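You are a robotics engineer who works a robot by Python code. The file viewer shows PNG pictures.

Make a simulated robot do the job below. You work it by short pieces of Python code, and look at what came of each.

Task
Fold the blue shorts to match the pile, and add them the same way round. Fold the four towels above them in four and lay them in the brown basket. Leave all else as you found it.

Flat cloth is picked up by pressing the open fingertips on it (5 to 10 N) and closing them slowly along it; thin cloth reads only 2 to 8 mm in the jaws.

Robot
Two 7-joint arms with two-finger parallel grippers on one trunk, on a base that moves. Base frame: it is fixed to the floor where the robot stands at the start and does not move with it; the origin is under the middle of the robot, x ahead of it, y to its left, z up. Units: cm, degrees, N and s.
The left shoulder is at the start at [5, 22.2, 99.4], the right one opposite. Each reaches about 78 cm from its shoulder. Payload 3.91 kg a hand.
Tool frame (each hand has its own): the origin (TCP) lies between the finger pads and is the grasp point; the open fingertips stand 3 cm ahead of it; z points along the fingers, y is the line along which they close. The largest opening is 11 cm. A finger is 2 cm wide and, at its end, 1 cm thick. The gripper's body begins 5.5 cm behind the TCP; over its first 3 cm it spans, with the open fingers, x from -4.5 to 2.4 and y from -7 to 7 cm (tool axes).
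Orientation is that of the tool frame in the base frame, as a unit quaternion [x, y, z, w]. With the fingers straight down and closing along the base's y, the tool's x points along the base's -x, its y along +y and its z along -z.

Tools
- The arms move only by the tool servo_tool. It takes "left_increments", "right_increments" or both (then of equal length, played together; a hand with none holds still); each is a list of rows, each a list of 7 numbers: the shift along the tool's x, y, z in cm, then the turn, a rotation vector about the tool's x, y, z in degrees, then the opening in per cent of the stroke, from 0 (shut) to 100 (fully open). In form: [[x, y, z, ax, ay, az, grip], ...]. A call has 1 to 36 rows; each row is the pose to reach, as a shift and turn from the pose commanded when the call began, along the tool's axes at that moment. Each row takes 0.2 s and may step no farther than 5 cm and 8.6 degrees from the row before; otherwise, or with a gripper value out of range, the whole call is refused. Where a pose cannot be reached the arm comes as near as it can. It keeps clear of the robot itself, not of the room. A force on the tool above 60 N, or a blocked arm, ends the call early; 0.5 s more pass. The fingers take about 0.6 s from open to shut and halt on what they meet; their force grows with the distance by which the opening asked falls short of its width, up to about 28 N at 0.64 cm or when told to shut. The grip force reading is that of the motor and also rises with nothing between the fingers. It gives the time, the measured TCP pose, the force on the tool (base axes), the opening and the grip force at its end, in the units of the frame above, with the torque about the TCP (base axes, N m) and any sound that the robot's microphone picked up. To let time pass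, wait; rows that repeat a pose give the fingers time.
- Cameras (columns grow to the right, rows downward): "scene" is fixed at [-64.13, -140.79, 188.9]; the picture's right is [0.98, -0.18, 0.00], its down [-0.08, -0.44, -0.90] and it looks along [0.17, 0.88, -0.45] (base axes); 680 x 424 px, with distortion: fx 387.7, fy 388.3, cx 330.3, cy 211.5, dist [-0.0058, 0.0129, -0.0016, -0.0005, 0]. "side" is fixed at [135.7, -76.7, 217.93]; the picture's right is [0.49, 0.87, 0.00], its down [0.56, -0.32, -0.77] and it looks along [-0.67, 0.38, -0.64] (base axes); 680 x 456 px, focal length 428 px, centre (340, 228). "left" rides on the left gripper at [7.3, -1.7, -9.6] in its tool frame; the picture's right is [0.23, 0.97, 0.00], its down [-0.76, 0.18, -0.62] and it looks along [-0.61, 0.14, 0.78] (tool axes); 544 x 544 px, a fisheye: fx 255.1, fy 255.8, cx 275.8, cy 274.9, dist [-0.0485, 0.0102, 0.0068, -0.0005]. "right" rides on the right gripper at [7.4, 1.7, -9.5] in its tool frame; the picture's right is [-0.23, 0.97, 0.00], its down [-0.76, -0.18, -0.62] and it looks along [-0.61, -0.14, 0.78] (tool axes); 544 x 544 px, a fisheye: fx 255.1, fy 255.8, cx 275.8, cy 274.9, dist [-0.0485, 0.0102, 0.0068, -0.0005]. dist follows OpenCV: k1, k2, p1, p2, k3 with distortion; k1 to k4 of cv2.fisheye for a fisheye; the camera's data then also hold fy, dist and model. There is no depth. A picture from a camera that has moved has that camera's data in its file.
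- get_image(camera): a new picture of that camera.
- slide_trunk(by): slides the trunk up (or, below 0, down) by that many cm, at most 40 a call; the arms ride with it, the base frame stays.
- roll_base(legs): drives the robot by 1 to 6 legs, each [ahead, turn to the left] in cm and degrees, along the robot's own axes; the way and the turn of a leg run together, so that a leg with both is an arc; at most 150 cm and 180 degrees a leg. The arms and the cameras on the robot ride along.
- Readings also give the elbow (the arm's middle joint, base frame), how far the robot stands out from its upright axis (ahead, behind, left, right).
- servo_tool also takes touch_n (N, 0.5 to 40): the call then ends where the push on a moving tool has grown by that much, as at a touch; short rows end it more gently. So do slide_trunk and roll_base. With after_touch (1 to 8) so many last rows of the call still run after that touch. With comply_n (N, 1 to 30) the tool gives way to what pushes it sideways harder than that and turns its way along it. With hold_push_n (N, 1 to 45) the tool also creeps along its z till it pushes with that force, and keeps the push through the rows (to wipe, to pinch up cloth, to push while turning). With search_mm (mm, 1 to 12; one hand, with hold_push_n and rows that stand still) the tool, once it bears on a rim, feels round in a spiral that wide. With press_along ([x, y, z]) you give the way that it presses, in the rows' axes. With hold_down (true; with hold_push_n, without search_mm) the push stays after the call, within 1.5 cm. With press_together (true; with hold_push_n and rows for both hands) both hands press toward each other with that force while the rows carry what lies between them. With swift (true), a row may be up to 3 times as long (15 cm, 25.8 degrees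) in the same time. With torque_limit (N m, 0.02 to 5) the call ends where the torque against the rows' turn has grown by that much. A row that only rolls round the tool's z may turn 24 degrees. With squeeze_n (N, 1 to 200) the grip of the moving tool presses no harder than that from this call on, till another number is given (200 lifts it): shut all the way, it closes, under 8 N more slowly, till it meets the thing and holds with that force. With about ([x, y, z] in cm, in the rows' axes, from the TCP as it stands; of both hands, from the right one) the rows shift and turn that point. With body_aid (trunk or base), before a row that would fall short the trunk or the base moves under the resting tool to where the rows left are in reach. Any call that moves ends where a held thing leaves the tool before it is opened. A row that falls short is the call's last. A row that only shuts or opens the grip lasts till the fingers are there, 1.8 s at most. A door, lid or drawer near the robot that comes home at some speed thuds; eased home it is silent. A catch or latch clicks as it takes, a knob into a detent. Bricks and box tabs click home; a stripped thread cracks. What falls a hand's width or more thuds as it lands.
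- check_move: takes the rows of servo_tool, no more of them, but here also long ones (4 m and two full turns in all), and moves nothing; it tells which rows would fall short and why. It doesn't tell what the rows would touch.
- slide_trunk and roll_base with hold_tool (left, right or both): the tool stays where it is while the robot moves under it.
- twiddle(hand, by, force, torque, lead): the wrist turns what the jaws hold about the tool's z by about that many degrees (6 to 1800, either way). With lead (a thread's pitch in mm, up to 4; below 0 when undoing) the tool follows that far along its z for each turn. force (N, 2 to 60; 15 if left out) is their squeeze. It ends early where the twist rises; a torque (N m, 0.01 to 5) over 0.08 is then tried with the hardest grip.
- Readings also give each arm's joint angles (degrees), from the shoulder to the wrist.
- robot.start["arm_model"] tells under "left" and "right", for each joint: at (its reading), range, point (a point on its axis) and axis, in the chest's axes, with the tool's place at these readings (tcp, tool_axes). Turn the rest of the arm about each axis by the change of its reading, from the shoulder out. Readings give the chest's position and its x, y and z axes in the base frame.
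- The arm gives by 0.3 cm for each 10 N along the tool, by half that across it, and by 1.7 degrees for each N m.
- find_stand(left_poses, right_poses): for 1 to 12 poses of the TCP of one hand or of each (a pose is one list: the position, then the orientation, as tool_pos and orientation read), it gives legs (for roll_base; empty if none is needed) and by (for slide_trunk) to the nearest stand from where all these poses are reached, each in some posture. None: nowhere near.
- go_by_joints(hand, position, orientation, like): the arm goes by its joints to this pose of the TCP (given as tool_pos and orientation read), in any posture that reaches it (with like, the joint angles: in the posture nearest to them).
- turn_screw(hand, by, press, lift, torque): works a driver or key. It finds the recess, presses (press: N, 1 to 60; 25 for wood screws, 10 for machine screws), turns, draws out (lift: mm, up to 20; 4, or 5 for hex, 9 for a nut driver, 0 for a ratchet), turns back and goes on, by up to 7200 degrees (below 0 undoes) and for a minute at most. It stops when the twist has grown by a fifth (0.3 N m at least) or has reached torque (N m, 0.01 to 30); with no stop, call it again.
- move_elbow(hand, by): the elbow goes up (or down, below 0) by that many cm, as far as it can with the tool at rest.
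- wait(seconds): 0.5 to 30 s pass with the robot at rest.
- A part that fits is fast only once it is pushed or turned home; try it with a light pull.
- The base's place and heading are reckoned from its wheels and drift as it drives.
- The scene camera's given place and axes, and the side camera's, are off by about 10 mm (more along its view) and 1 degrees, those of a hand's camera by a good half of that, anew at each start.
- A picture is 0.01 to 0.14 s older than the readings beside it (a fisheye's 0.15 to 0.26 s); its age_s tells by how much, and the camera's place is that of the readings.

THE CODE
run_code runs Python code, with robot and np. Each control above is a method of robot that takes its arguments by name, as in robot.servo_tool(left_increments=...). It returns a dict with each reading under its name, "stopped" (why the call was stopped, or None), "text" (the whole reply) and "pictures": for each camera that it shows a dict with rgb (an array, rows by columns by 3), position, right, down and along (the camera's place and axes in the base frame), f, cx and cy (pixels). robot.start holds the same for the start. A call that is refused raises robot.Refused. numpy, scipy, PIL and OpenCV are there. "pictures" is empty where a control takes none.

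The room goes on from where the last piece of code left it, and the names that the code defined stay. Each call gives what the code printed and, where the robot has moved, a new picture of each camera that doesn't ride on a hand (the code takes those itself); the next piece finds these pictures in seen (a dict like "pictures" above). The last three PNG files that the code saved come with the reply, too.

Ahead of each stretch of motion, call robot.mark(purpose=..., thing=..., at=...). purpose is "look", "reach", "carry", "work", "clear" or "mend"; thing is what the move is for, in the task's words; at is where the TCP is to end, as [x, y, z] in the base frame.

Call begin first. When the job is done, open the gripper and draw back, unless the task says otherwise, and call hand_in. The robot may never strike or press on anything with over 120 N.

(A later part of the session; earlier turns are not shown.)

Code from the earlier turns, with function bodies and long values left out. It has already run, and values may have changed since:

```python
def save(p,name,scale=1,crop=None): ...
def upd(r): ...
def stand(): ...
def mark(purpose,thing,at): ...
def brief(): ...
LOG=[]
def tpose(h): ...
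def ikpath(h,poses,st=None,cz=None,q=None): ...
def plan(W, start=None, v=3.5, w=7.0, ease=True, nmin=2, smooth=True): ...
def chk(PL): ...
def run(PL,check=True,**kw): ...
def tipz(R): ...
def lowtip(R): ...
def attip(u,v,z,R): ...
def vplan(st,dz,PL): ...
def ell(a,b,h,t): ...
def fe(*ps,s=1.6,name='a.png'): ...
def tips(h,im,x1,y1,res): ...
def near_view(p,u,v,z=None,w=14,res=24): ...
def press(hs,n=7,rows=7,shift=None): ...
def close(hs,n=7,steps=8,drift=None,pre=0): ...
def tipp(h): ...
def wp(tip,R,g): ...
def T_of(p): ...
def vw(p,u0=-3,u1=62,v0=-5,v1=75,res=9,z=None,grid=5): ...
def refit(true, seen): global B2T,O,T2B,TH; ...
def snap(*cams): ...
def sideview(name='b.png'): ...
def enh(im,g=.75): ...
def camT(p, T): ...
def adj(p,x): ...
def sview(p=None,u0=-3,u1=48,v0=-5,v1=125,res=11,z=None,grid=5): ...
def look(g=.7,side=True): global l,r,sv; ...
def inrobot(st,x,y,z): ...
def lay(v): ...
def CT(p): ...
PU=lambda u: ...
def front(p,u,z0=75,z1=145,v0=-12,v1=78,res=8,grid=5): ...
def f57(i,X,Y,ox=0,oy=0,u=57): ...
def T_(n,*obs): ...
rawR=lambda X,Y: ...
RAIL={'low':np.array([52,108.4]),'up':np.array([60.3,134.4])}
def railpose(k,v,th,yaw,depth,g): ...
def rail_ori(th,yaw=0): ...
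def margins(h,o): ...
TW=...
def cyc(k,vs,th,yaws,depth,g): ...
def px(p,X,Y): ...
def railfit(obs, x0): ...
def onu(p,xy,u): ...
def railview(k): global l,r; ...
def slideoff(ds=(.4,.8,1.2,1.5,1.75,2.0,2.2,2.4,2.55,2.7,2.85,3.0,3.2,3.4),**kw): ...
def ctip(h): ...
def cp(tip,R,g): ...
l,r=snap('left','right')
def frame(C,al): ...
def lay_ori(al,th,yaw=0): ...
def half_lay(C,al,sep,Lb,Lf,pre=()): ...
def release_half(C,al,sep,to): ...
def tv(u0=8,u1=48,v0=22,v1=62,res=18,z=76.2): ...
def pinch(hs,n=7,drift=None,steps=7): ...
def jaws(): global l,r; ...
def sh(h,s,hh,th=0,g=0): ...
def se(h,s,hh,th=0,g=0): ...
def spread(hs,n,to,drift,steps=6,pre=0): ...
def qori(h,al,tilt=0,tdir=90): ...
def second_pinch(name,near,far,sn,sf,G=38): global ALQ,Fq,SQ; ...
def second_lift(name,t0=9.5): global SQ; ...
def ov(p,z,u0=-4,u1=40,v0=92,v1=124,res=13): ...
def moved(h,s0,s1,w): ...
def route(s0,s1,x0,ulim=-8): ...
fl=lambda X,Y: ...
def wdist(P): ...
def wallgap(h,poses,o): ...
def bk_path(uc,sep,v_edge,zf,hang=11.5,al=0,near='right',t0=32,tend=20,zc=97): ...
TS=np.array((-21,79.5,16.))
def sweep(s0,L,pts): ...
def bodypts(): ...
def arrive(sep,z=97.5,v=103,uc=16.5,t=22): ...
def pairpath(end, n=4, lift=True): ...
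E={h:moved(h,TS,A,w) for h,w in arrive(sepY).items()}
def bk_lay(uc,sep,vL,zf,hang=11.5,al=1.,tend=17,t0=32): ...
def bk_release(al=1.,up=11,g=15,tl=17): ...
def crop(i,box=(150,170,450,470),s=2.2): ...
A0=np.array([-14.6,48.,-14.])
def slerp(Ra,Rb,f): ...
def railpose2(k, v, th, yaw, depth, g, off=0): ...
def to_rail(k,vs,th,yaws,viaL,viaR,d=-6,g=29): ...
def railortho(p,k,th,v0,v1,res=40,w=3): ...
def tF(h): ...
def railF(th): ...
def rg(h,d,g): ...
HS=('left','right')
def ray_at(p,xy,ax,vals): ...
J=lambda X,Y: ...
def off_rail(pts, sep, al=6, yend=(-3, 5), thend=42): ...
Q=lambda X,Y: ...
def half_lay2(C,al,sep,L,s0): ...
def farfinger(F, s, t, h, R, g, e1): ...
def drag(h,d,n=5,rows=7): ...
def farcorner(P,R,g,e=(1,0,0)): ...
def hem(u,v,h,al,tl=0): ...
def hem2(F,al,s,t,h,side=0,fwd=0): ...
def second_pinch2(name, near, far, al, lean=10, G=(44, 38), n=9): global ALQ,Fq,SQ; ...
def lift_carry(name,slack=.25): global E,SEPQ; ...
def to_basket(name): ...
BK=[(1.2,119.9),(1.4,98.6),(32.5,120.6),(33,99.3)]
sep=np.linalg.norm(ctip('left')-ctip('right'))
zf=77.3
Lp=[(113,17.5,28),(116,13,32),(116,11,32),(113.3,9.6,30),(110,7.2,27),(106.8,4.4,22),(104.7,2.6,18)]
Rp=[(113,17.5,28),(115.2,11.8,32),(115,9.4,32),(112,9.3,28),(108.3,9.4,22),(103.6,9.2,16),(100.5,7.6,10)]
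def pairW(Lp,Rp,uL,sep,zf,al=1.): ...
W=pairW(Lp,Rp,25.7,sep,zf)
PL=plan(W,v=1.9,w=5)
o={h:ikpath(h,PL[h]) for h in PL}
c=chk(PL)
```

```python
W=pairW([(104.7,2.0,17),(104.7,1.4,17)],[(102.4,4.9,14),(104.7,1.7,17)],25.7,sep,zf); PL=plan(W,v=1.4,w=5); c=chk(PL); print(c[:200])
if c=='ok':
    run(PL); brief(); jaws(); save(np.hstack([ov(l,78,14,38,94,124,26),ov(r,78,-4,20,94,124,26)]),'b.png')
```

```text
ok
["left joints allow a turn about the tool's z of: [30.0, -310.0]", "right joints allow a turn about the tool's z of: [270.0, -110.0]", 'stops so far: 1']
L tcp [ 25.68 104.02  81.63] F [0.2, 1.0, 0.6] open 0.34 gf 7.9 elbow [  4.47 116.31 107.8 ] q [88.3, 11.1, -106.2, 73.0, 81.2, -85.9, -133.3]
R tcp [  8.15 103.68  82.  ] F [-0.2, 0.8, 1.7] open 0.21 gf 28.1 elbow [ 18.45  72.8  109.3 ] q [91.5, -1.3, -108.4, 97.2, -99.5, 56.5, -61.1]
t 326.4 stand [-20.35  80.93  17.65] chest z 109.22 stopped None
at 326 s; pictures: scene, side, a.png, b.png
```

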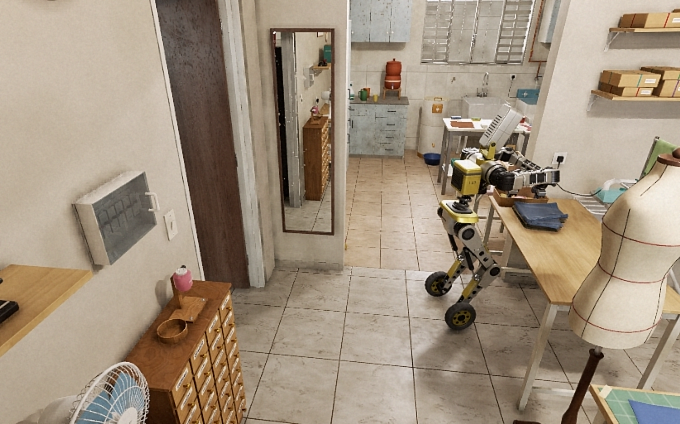

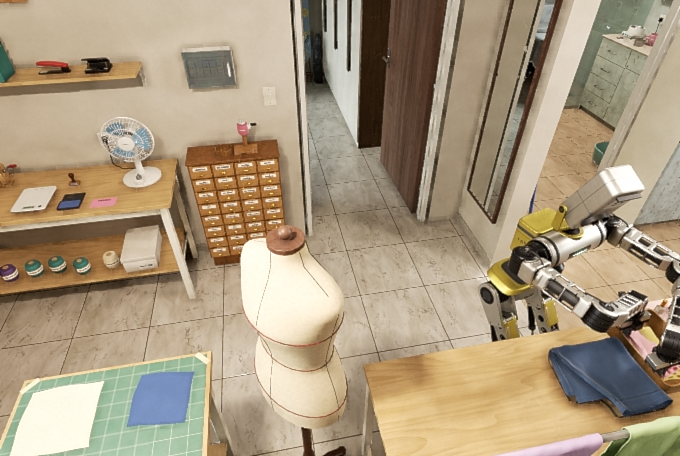

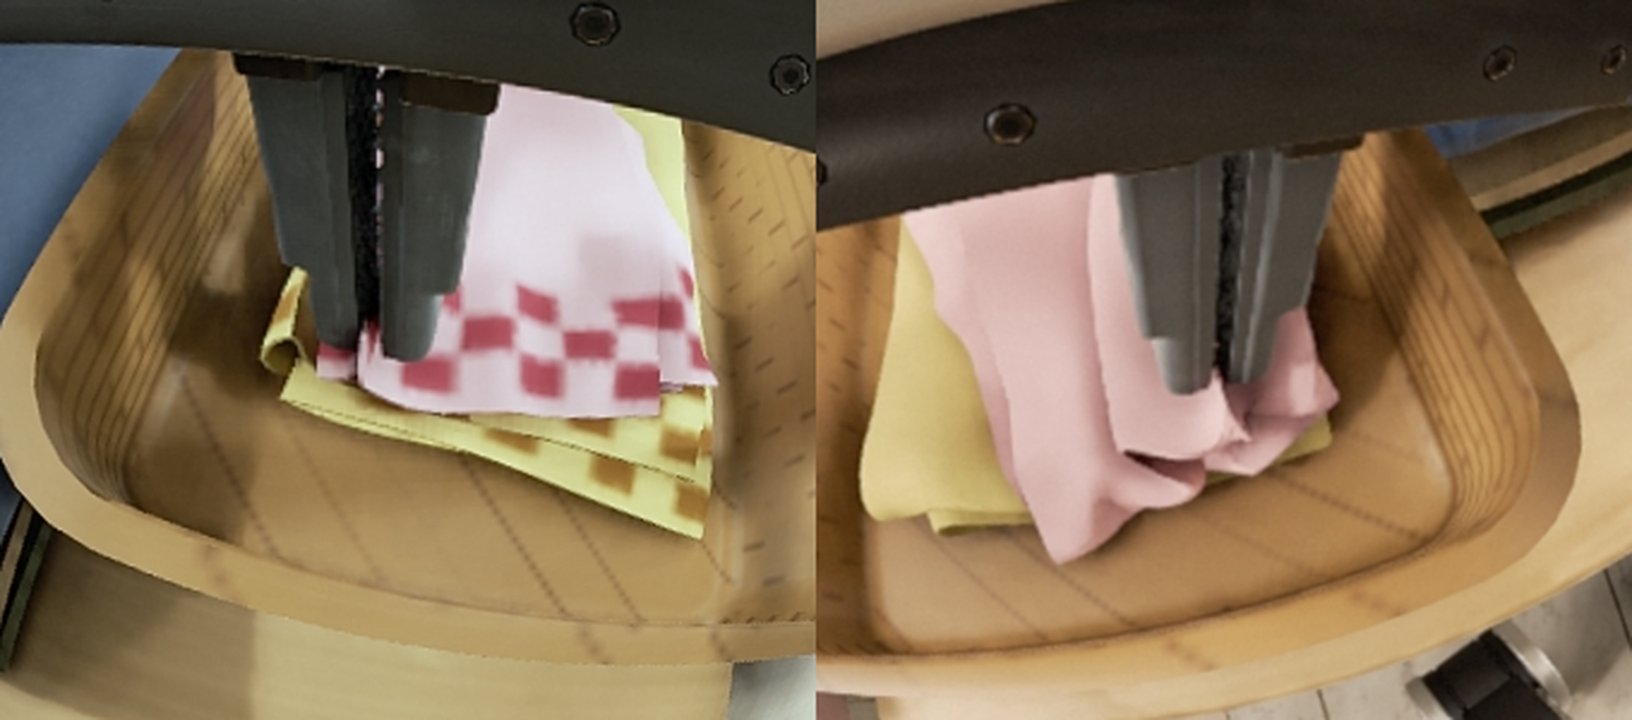

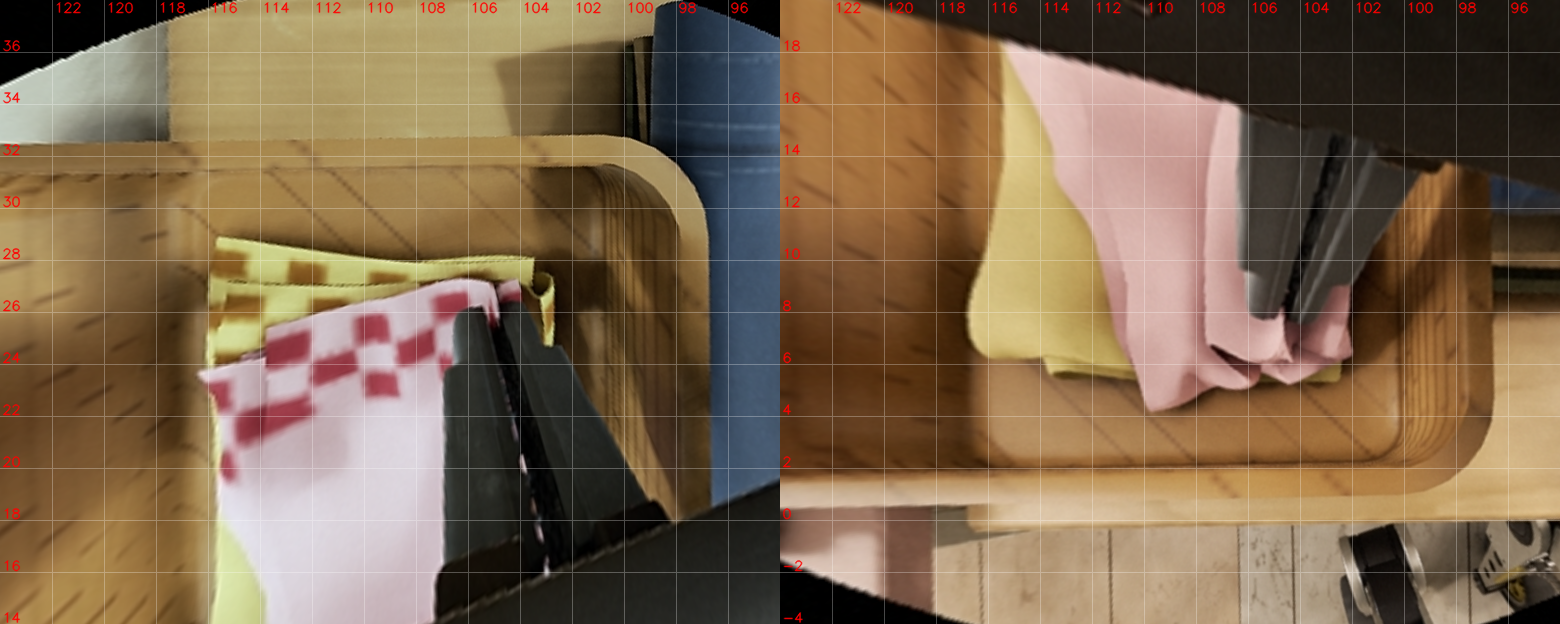

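```python
W=pairW([(104.8,6,18),(106,11,20),(107,16,20)],[(104.5,6.3,18),(106,11.3,20),(107,16,20)],25.7,sep,zf); PL=plan(W,v=2.4,w=5); c=chk(PL); print(c[:200])
if c=='ok':
    mark('mend','pink towel',W['left'][-1][0]); run(PL); brief(); jaws(); save(np.hstack([ov(l,83,0,34,94,124,24),ov(r,83,0,34,94,124,24)]),'b.png')
```

```text
ok
["left joints allow a turn about the tool's z of: [30.0, -310.0]", "right joints allow a turn about the tool's z of: [290.0, -100.0]", 'stops so far: 1']
L tcp [ 25.75 106.13  96.09] F [0.2, 1.8, -2.5] open 0.34 gf 8.0 elbow [  3.16 117.47 115.2 ] q [102.4, 14.2, -99.8, 75.4, 88.6, -100.2, -137.6]
R tcp [  8.35 105.82  96.03] F [-0.1, 0.0, -0.9] open 0.21 gf 28.2 elbow [ 17.97  72.02 115.8 ] q [103.1, -0.1, -93.4, 96.1, -85.0, 66.6, -66.3]
t 329.7 stand [-20.35  80.93  17.65] chest z 109.19 stopped None
at 330 s; pictures: scene, side, a.png, b.png
```

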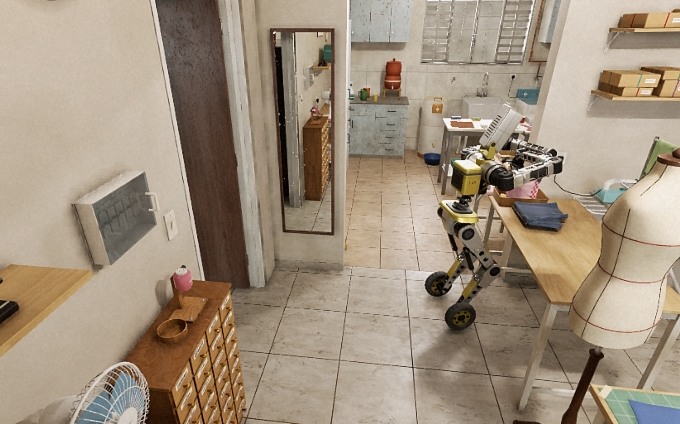

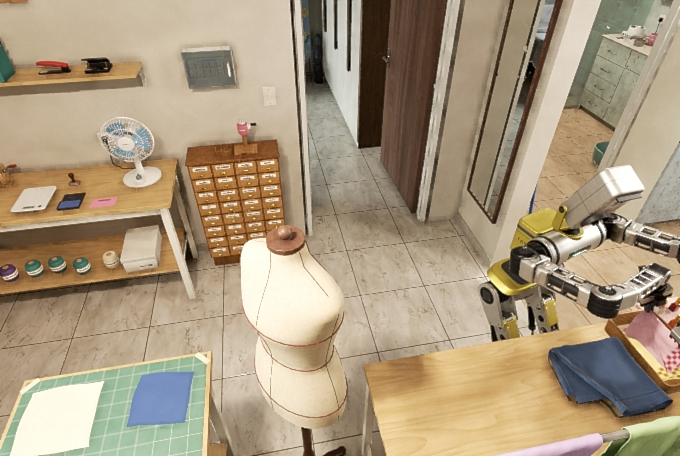

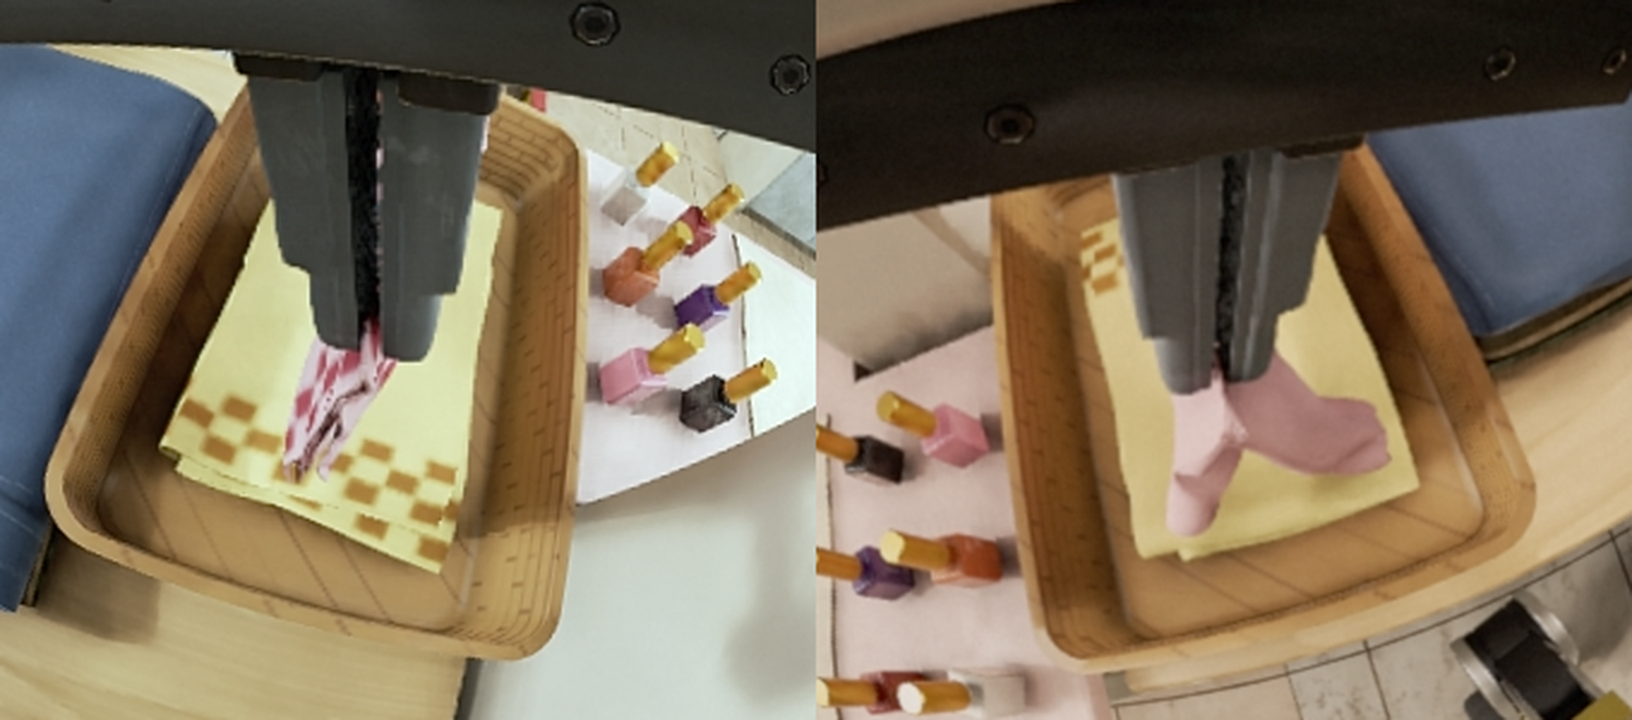

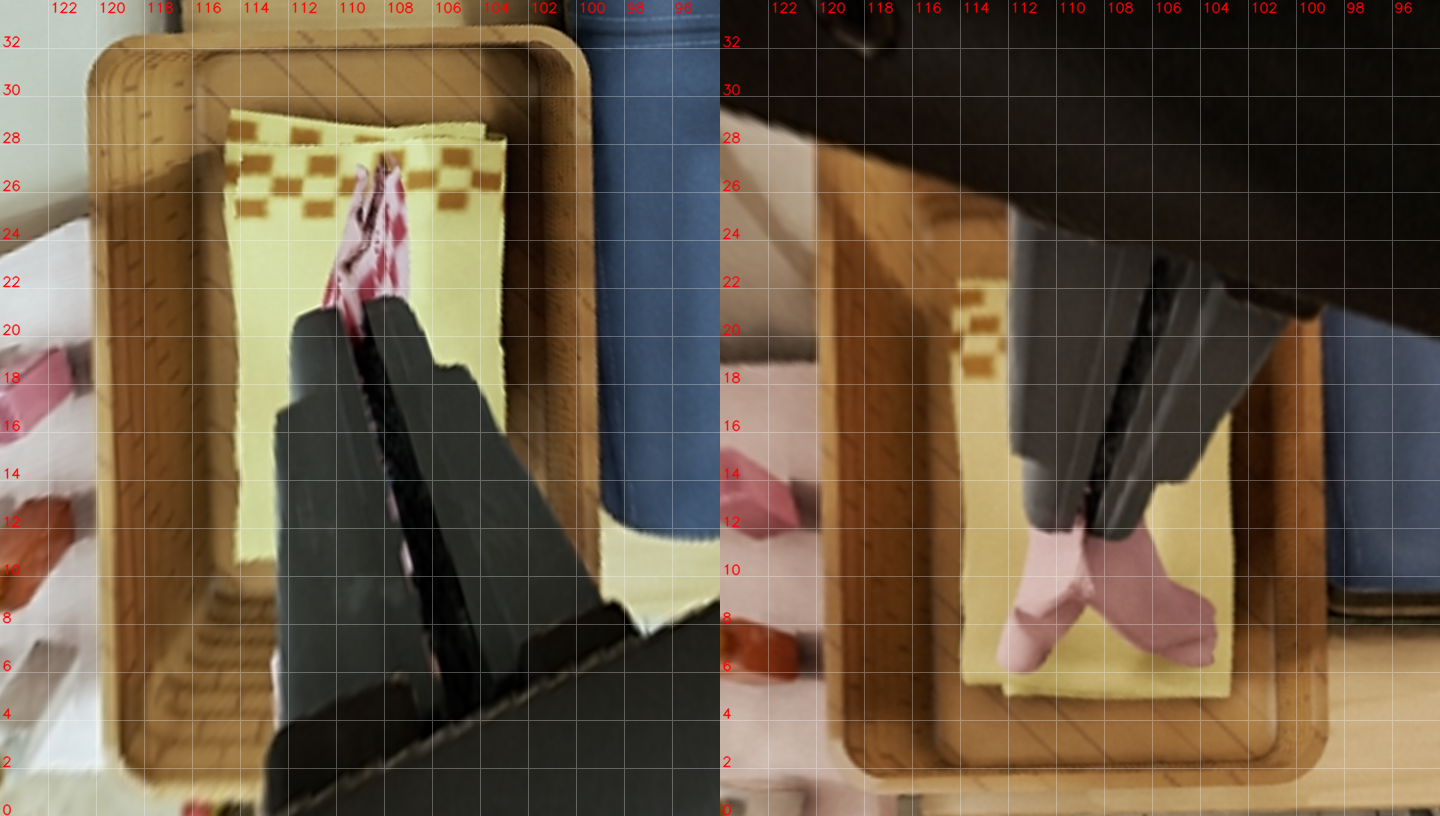

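```python
for tl,tr in((8,14),(10,20),(14,26)):
    Lp=[(103,15.5,16),(101.3,12.6,12),(101.3,11,12),(104,9.4,12),(107,7,tl),(110,4,tl),(112.4,1.4,tl)]
    Rp=[(101,15.8,16),(97,12.6,12),(97,10.3,12),(100.8,9.6,14),(105,7.4,tr-4),(109.3,4.3,tr),(112.2,1.7,tr)]
    W=pairW(Lp,Rp,25.7,sep,zf); PL=plan(W,v=1.9,w=5); o={h:ikpath(h,PL[h]) for h in PL}; c=chk(PL)
    print(tl,tr,len(PL['left']),c[:200],[margins(h,o[h]) for h in PL],wallgap('left',PL['left'],o['left']))
```

```text
8 14 18 ok ['err 0.0 minmargin 15 (j6 @0) form 140.8', 'err 0.0 minmargin 7 (j2 @17) form 91.4'] 2.4444613905990167
10 20 18 ok ['err 0.0 minmargin 15 (j6 @0) form 140.8', 'err 0.0 minmargin 11 (j2 @17) form 91.4'] 2.7756238958559436
14 26 17 ok ['err 0.0 minmargin 15 (j6 @0) form 140.8', 'err 0.0 minmargin 15 (j2 @16) form 91.3'] 3.4573332437494315
at 332 s; pictures: scene, side
```

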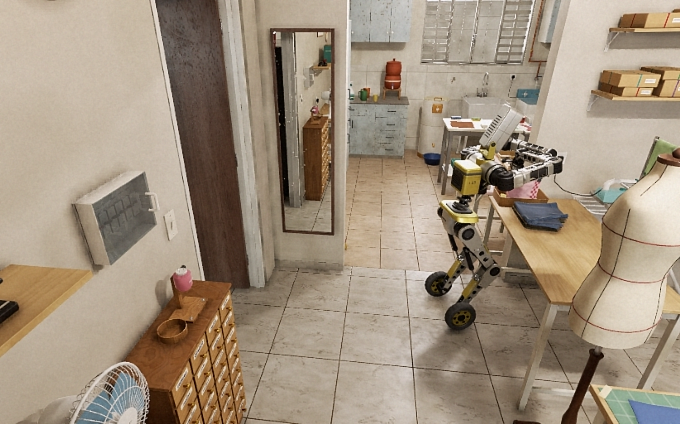

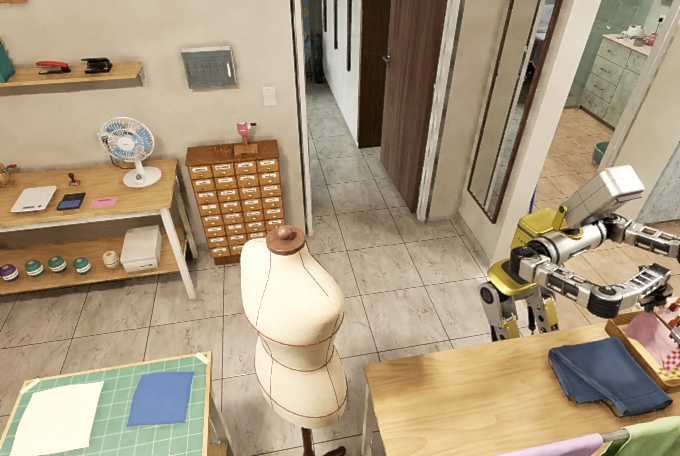

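```python
tl,tr=10,15
Lp=[(104,17.3,16),(101.3,16.4,13),(101.1,12.6,12),(101.1,10.8,12),(104,9.2,11),(107.2,6.9,tl),(110.3,4,tl),(112.8,1.5,tl)]
Rp=[(102.5,17.6,16),(97.8,16.6,13),(97.3,12.6,12),(97.3,10.1,12),(101,9.3,12),(105.3,7.2,13),(109.7,4.3,tr),(112.6,1.8,tr)]
W=pairW(Lp,Rp,25.7,sep,zf); PL=plan(W,v=2.,w=5); o={h:ikpath(h,PL[h]) for h in PL}; c=chk(PL)
print(len(PL['left']),c[:200],[margins(h,o[h]) for h in PL],wallgap('left',PL['left'],o['left']))
if c=='ok':
    mark('carry','pink towel',W['left'][-1][0]); run(PL); brief(); jaws(); save(np.hstack([ov(l,78,14,38,94,124,26),ov(r,78,-4,20,94,124,26)]),'b.png')
```

```text
18 ok ['err 0.0 minmargin 14 (j6 @2) form 140.5', 'err 0.0 minmargin 7 (j2 @17) form 91.4'] 2.375623895855952
["left joints allow a turn about the tool's z of: [20.0, -320.0]", "right joints allow a turn about the tool's z of: [240.0, -100.0]", 'stops so far: 1']
L tcp [ 25.73 112.47  81.73] F [-0.9, 0.6, 0.6] open 0.34 gf 8.3 elbow [  1.02 121.94 107.5 ] q [87.3, 23.8, -103.1, 72.6, 83.6, -81.6, -145.8]
R tcp [  8.28 111.66  81.99] F [0.8, 0.5, 0.0] open 0.21 gf 28.0 elbow [ 14.58  79.45 107.4 ] q [87.3, -16.1, -104.9, 73.1, -93.3, 61.4, -72.4]
t 336.0 stand [-20.35  80.93  17.65] chest z 109.23 stopped None
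at 336 s; pictures: scene, side, a.png, b.png
```

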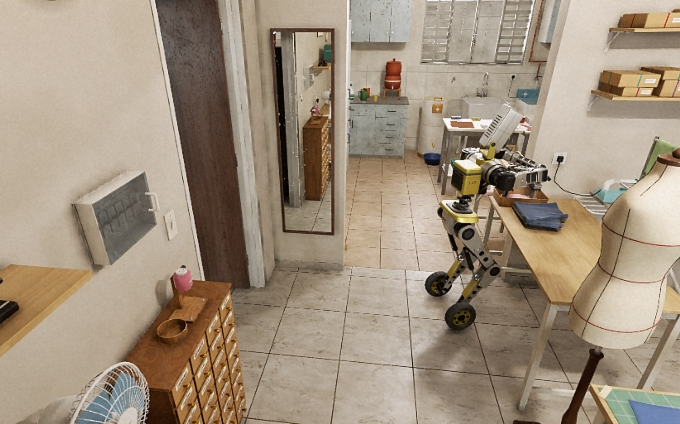

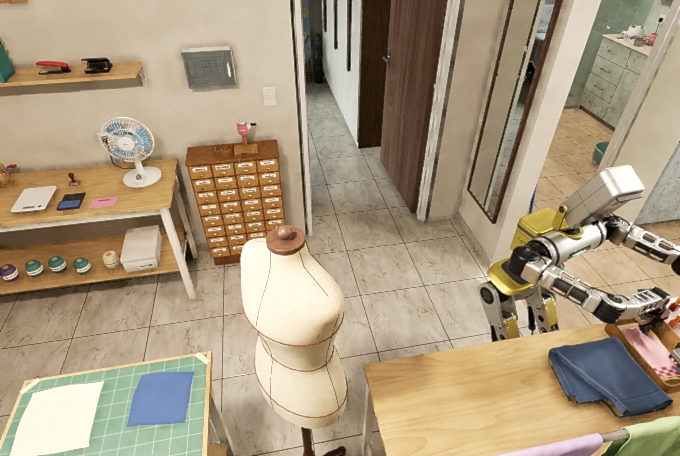

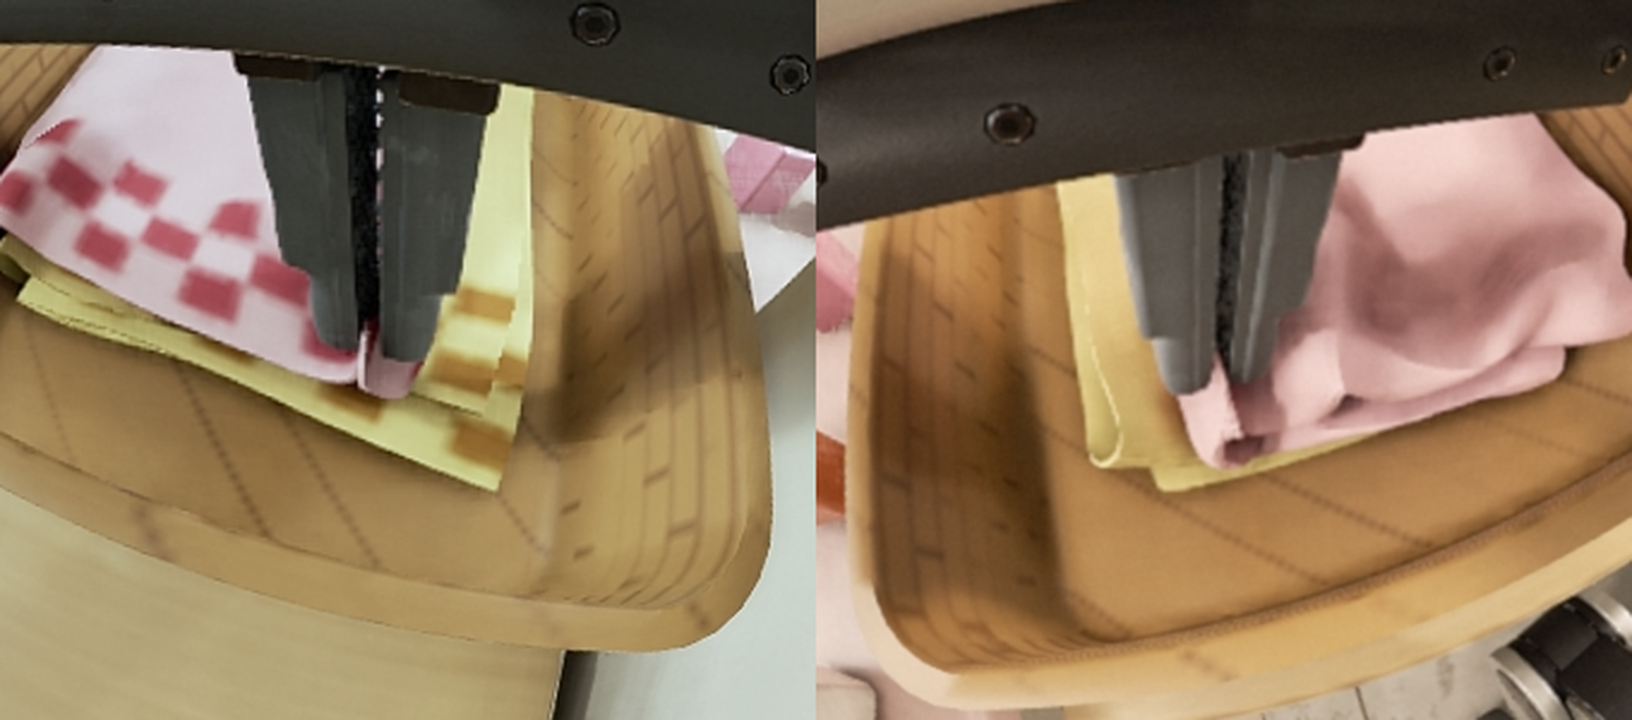

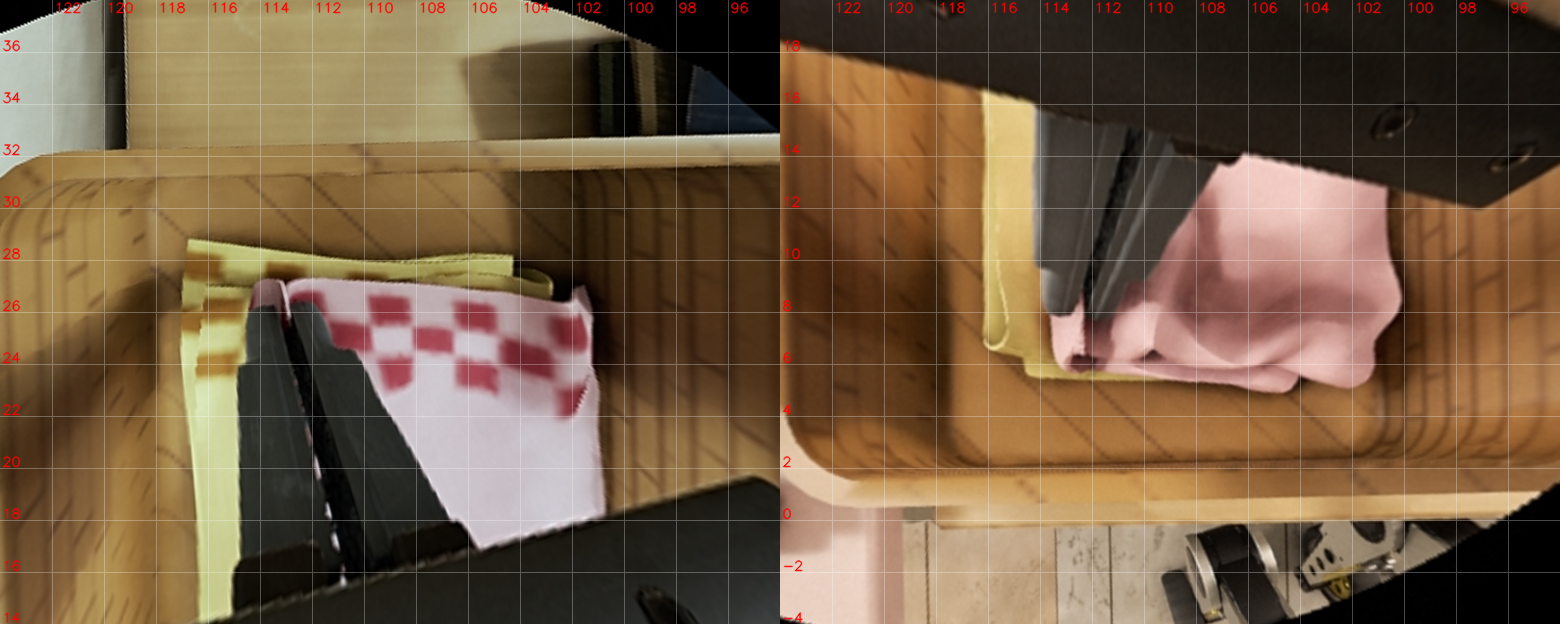

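```python
cl,cr=ctip('left'),ctip('right')
W={'left':[cp(cl+[.1,.8,-.1],qori('left',1,12),0)],'right':[cp(cr+[-.1,2.1,-.2],qori('right',-2,20),0)]}
P0=plan(W,v=.8,ease=False,nmin=3); cl=cl+[.1,.8,-.1]; cr=cr+[-.1,2.1,-.2]
A_={'left':[cp(cl+[0,-.1,.1],qori('left',1,12),14),cp(cl+[0,1.2,1.0],qori('left',1,16),14)],'right':[cp(cr+[0,-.1,.1],qori('right',-2,20),14),cp(cr+[0,1.1,1.0],qori('right',-2,23),14)]}
B_={'left':[cp(cl+[0,1.5,3.4],qori('left',1,18),14),cp((25.8,107,89),qori('left',1,14),25)],'right':[cp(cr+[0,1.2,3.4],qori('right',-1,24),14),cp((8.2,106.5,89),qori('right',1,14),25)]}
Pa=plan(A_,start={h:P0[h][-1] for h in HS},v=.6,ease=False,nmin=5); Pb=plan(B_,start={h:Pa[h][-1] for h in HS},v=2.5)
PL={h:P0[h]+Pa[h]+Pb[h] for h in HS}; o={h:ikpath(h,PL[h]) for h in PL}; c=chk(PL); wg=wallgap('left',PL['left'],o['left'])
print(len(PL['left']),c[:200],[margins(h,o[h]) for h in PL],wg)
if c=='ok' and wg>.9:
    mark('clear','pink towel',PL['left'][-1][0]); run(PL); brief(); look(side=False)
    save(np.hstack([ov(l,78,0,36,96,122,24),ov(r,78,0,36,96,122,24)]),'b.png')
```

```text
15 ok ['err 0.0 minmargin 21 (j6 @14) form 144.2', 'err 0.0 minmargin 6 (j2 @2) form 99.4'] 1.377876230815545
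["left joints allow a turn about the tool's z of: [30.0, -310.0]", "right joints allow a turn about the tool's z of: [240.0, -100.0]", 'stops so far: 1']
L tcp [ 25.73 106.18  91.98] F [0.8, 2.1, -1.4] open 2.81 gf 0.0 elbow [  2.77 119.03 112.9 ] q [97.9, 17.2, -99.8, 77.0, 88.6, -93.5, -137.7]
R tcp [  8.21 105.76  91.96] F [-0.2, 1.3, -1.0] open 2.81 gf 0.1 elbow [ 17.43  74.05 114.1 ] q [100.0, -4.0, -97.2, 92.3, -85.8, 68.8, -67.0]
t 339.7 stand [-20.35  80.93  17.65] chest z 109.26 stopped None
at 340 s; pictures: scene, side, a.png, b.png
```

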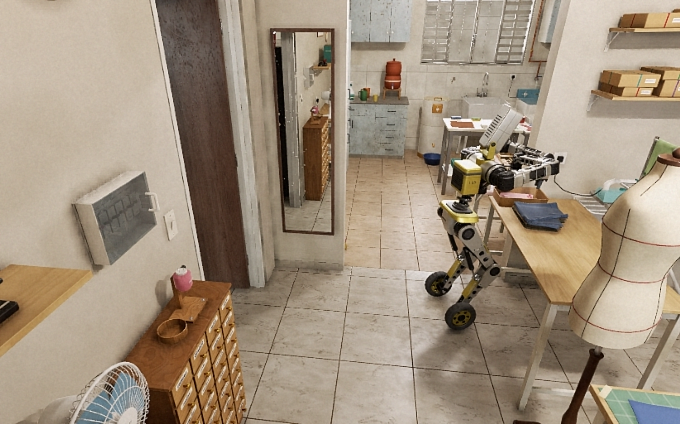

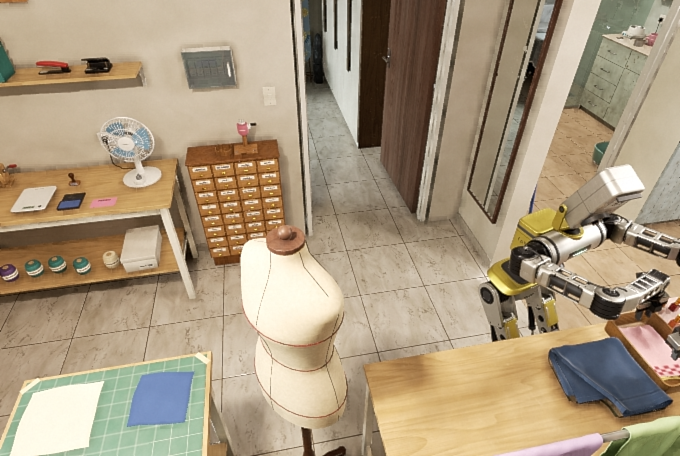

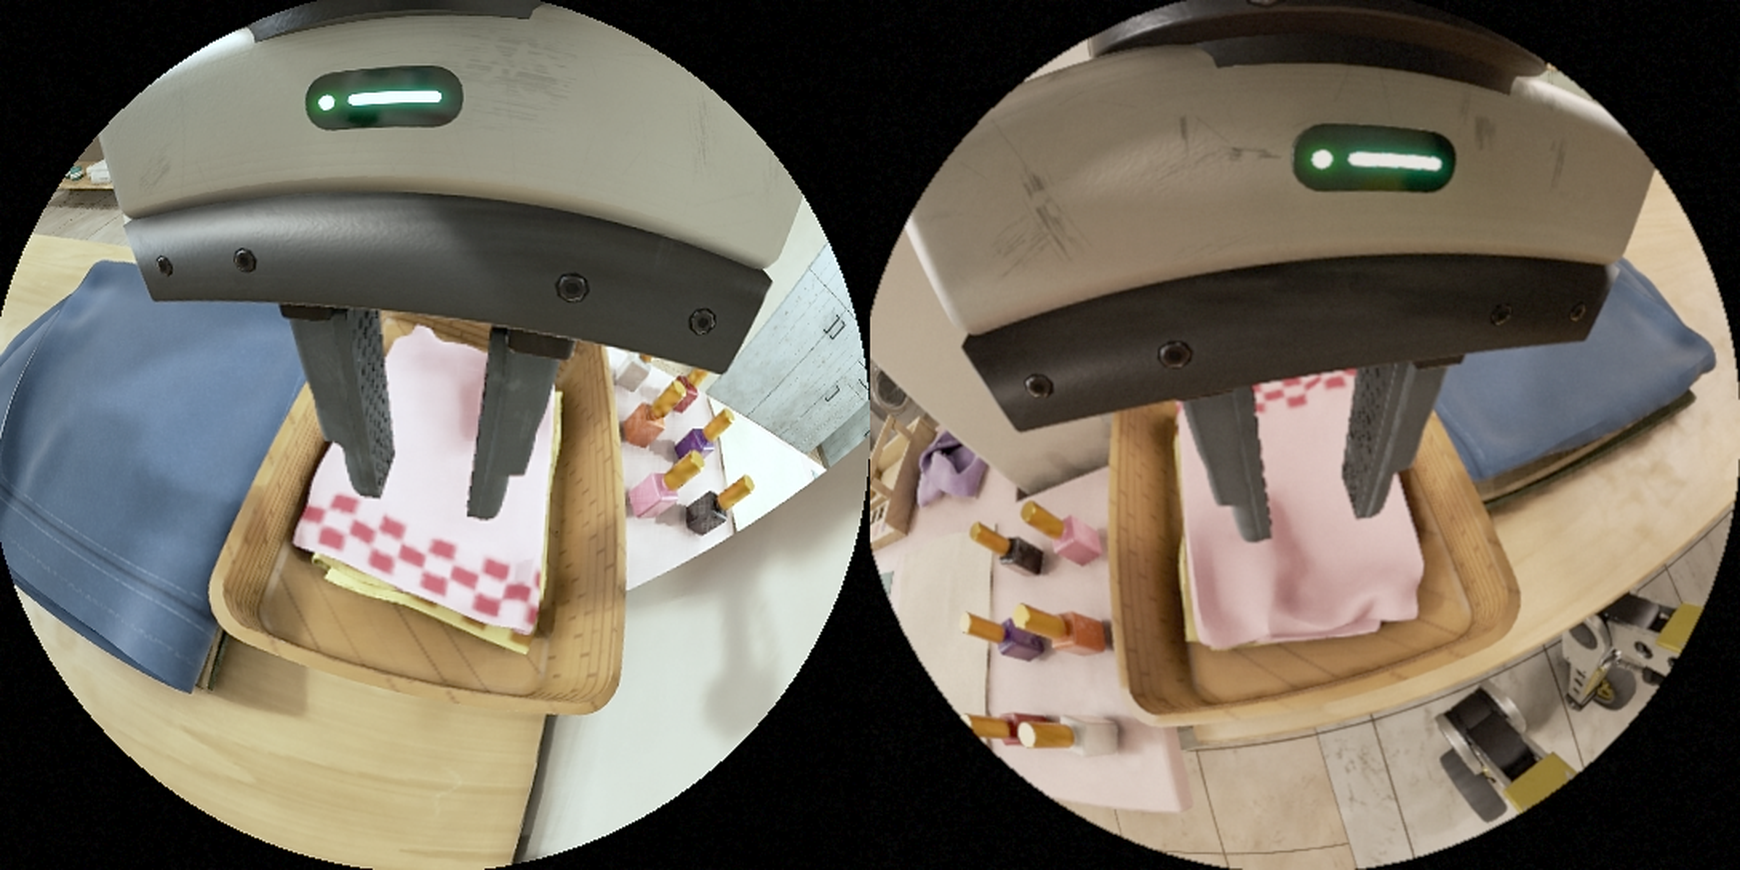

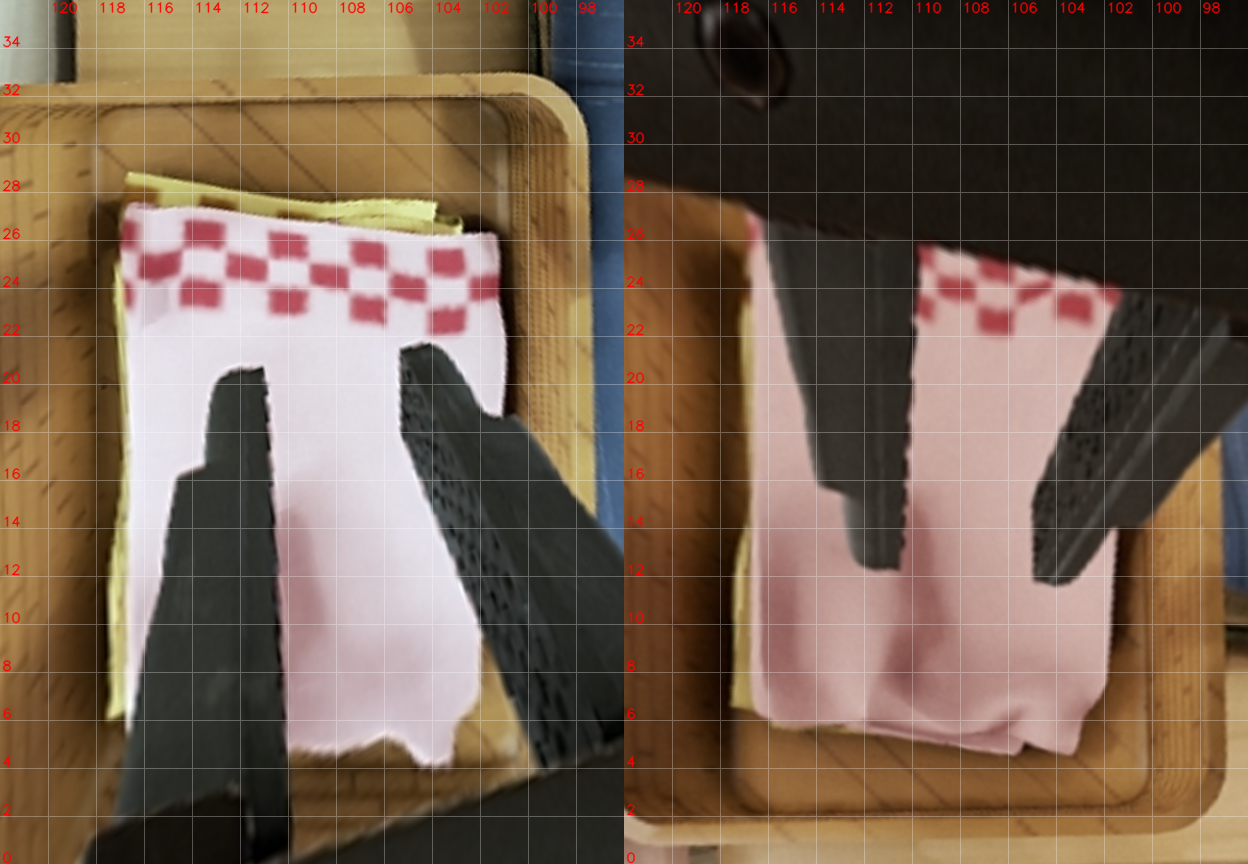

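```python
import inspect
names='snap,look,jaws,save,cal,tri,onz,ray_at,vw,sview,front,ov,railview,railortho,railfit,refit'.split(',')
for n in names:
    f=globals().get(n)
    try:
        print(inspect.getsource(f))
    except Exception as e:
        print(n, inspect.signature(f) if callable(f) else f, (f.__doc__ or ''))
print(TW, RAIL, A0, TS, stand())
print(type(LOG), list(LOG)[-60:] if isinstance(LOG,dict) else len(LOG))
```

```text
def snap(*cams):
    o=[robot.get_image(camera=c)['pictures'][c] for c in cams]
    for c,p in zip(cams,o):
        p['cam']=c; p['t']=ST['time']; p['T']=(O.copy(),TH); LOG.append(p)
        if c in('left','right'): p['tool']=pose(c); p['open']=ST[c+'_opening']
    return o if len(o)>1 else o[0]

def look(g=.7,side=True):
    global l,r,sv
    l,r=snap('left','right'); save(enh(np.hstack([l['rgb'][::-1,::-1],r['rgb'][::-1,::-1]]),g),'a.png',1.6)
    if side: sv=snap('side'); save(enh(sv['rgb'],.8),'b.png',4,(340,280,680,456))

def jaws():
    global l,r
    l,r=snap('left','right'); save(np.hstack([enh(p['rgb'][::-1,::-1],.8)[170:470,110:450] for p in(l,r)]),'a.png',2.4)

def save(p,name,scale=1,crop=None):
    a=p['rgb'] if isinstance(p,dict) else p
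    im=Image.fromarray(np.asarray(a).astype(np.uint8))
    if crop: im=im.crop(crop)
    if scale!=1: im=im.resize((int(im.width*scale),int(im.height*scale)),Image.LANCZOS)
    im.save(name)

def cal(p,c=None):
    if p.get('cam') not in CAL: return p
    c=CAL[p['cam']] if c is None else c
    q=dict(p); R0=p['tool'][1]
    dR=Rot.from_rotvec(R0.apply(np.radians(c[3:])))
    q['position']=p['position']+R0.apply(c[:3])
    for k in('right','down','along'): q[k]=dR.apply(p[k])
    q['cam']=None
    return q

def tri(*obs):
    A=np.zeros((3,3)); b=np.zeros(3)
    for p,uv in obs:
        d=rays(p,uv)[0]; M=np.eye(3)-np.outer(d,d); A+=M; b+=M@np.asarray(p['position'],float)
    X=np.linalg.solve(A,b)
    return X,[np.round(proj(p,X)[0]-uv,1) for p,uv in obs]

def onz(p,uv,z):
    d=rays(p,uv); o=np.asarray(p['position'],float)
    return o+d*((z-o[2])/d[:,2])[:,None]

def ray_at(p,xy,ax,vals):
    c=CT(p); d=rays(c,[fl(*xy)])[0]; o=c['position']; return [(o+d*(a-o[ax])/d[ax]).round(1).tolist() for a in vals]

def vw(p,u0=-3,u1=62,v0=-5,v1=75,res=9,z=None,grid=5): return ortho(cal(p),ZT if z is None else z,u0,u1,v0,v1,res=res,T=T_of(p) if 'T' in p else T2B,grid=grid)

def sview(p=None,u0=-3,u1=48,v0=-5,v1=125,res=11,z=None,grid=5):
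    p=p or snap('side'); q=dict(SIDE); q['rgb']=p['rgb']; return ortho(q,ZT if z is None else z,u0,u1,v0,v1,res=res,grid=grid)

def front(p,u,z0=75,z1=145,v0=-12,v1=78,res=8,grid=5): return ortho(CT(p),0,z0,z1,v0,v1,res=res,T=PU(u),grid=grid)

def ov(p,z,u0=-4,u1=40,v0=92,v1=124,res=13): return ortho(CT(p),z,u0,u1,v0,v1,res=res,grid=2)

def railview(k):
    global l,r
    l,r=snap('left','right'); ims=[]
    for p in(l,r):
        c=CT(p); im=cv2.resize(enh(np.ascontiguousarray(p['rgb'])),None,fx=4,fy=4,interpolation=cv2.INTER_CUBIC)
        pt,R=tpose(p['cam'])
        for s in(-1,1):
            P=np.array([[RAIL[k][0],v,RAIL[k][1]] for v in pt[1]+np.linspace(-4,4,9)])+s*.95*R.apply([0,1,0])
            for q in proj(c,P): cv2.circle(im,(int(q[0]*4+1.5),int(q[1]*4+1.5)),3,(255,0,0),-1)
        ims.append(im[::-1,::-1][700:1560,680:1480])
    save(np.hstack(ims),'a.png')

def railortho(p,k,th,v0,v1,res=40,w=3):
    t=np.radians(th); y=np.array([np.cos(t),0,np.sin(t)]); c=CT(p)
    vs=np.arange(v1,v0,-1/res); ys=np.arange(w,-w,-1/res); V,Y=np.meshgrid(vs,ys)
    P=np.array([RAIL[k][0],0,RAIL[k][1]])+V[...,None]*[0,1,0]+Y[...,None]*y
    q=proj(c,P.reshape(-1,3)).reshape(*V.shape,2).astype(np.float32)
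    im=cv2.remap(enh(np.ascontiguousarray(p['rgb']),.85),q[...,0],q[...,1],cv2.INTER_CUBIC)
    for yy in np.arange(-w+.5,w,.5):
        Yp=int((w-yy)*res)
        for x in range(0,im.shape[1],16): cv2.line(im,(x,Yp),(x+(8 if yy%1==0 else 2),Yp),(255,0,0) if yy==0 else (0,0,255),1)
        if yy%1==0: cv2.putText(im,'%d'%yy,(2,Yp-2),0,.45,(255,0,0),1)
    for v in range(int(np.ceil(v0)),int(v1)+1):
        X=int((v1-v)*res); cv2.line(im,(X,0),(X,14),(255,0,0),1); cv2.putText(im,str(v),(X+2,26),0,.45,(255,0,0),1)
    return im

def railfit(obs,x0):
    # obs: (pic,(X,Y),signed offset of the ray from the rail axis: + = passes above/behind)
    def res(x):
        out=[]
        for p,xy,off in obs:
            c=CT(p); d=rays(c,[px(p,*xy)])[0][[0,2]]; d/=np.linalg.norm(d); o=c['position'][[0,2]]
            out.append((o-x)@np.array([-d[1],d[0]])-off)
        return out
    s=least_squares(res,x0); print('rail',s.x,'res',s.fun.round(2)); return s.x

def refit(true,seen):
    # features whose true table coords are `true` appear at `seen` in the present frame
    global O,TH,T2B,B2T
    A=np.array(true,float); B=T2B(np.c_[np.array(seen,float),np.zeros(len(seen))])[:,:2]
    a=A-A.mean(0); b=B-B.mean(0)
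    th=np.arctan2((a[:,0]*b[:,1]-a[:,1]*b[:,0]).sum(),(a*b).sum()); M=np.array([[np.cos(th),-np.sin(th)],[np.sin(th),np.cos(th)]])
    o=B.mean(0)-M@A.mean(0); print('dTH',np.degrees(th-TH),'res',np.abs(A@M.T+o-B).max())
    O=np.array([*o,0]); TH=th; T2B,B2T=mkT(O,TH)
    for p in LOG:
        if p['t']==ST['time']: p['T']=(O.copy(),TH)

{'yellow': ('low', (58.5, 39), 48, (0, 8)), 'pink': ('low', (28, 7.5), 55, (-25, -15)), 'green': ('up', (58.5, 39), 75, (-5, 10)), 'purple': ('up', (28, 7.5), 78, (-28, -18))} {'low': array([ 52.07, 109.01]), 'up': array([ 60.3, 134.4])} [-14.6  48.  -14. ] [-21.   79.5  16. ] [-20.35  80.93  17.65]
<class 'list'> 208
at 340 s; pictures: none, as the robot has not moved
```

```python
S=stand(); L=route(S,A0,[-20,-56,28,-38,17,64],-7.5); sw=sweep(S,L,bodypts()); print(sw)
if sw.min()>5:
    mark('reach','green towel',(55,58.5,135)); r_=upd(robot.roll_base(legs=L)); print(r_['stopped']); brief()
    look(side=False)
    save(np.hstack([vw(l,-5,62,-5,100,9),vw(r,-5,62,-5,100,9)]),'b.png')
```

```text
True 102 [[-21.0, -57.9], [29.9, -39.4], [16.6, 65.6]] [[-40.1, 84.9, -40.3], [-25.4, 59.5, -79.7], [-14.7, 48.0, -14.1]]
[12.4 11.5]
None
L tcp [36.87 44.36 91.96] F [-0.2, 0.3, 0.1] open 2.81 gf 0.0 elbow [ 23.73  67.02 112.8 ] q [97.7, 17.1, -99.7, 76.6, 88.5, -93.9, -138.1]
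R tcp [21.62 52.96 91.94] F [0.0, 1.0, -0.9] open 2.81 gf 0.0 elbow [ 13.16  20.93 114.  ] q [99.8, -3.9, -97.1, 92.2, -85.7, 68.7, -67.2]
t 347.5 stand [-16.    46.75 -13.35] chest z 109.26 stopped None
at 348 s; pictures: scene, side, a.png, b.png
```

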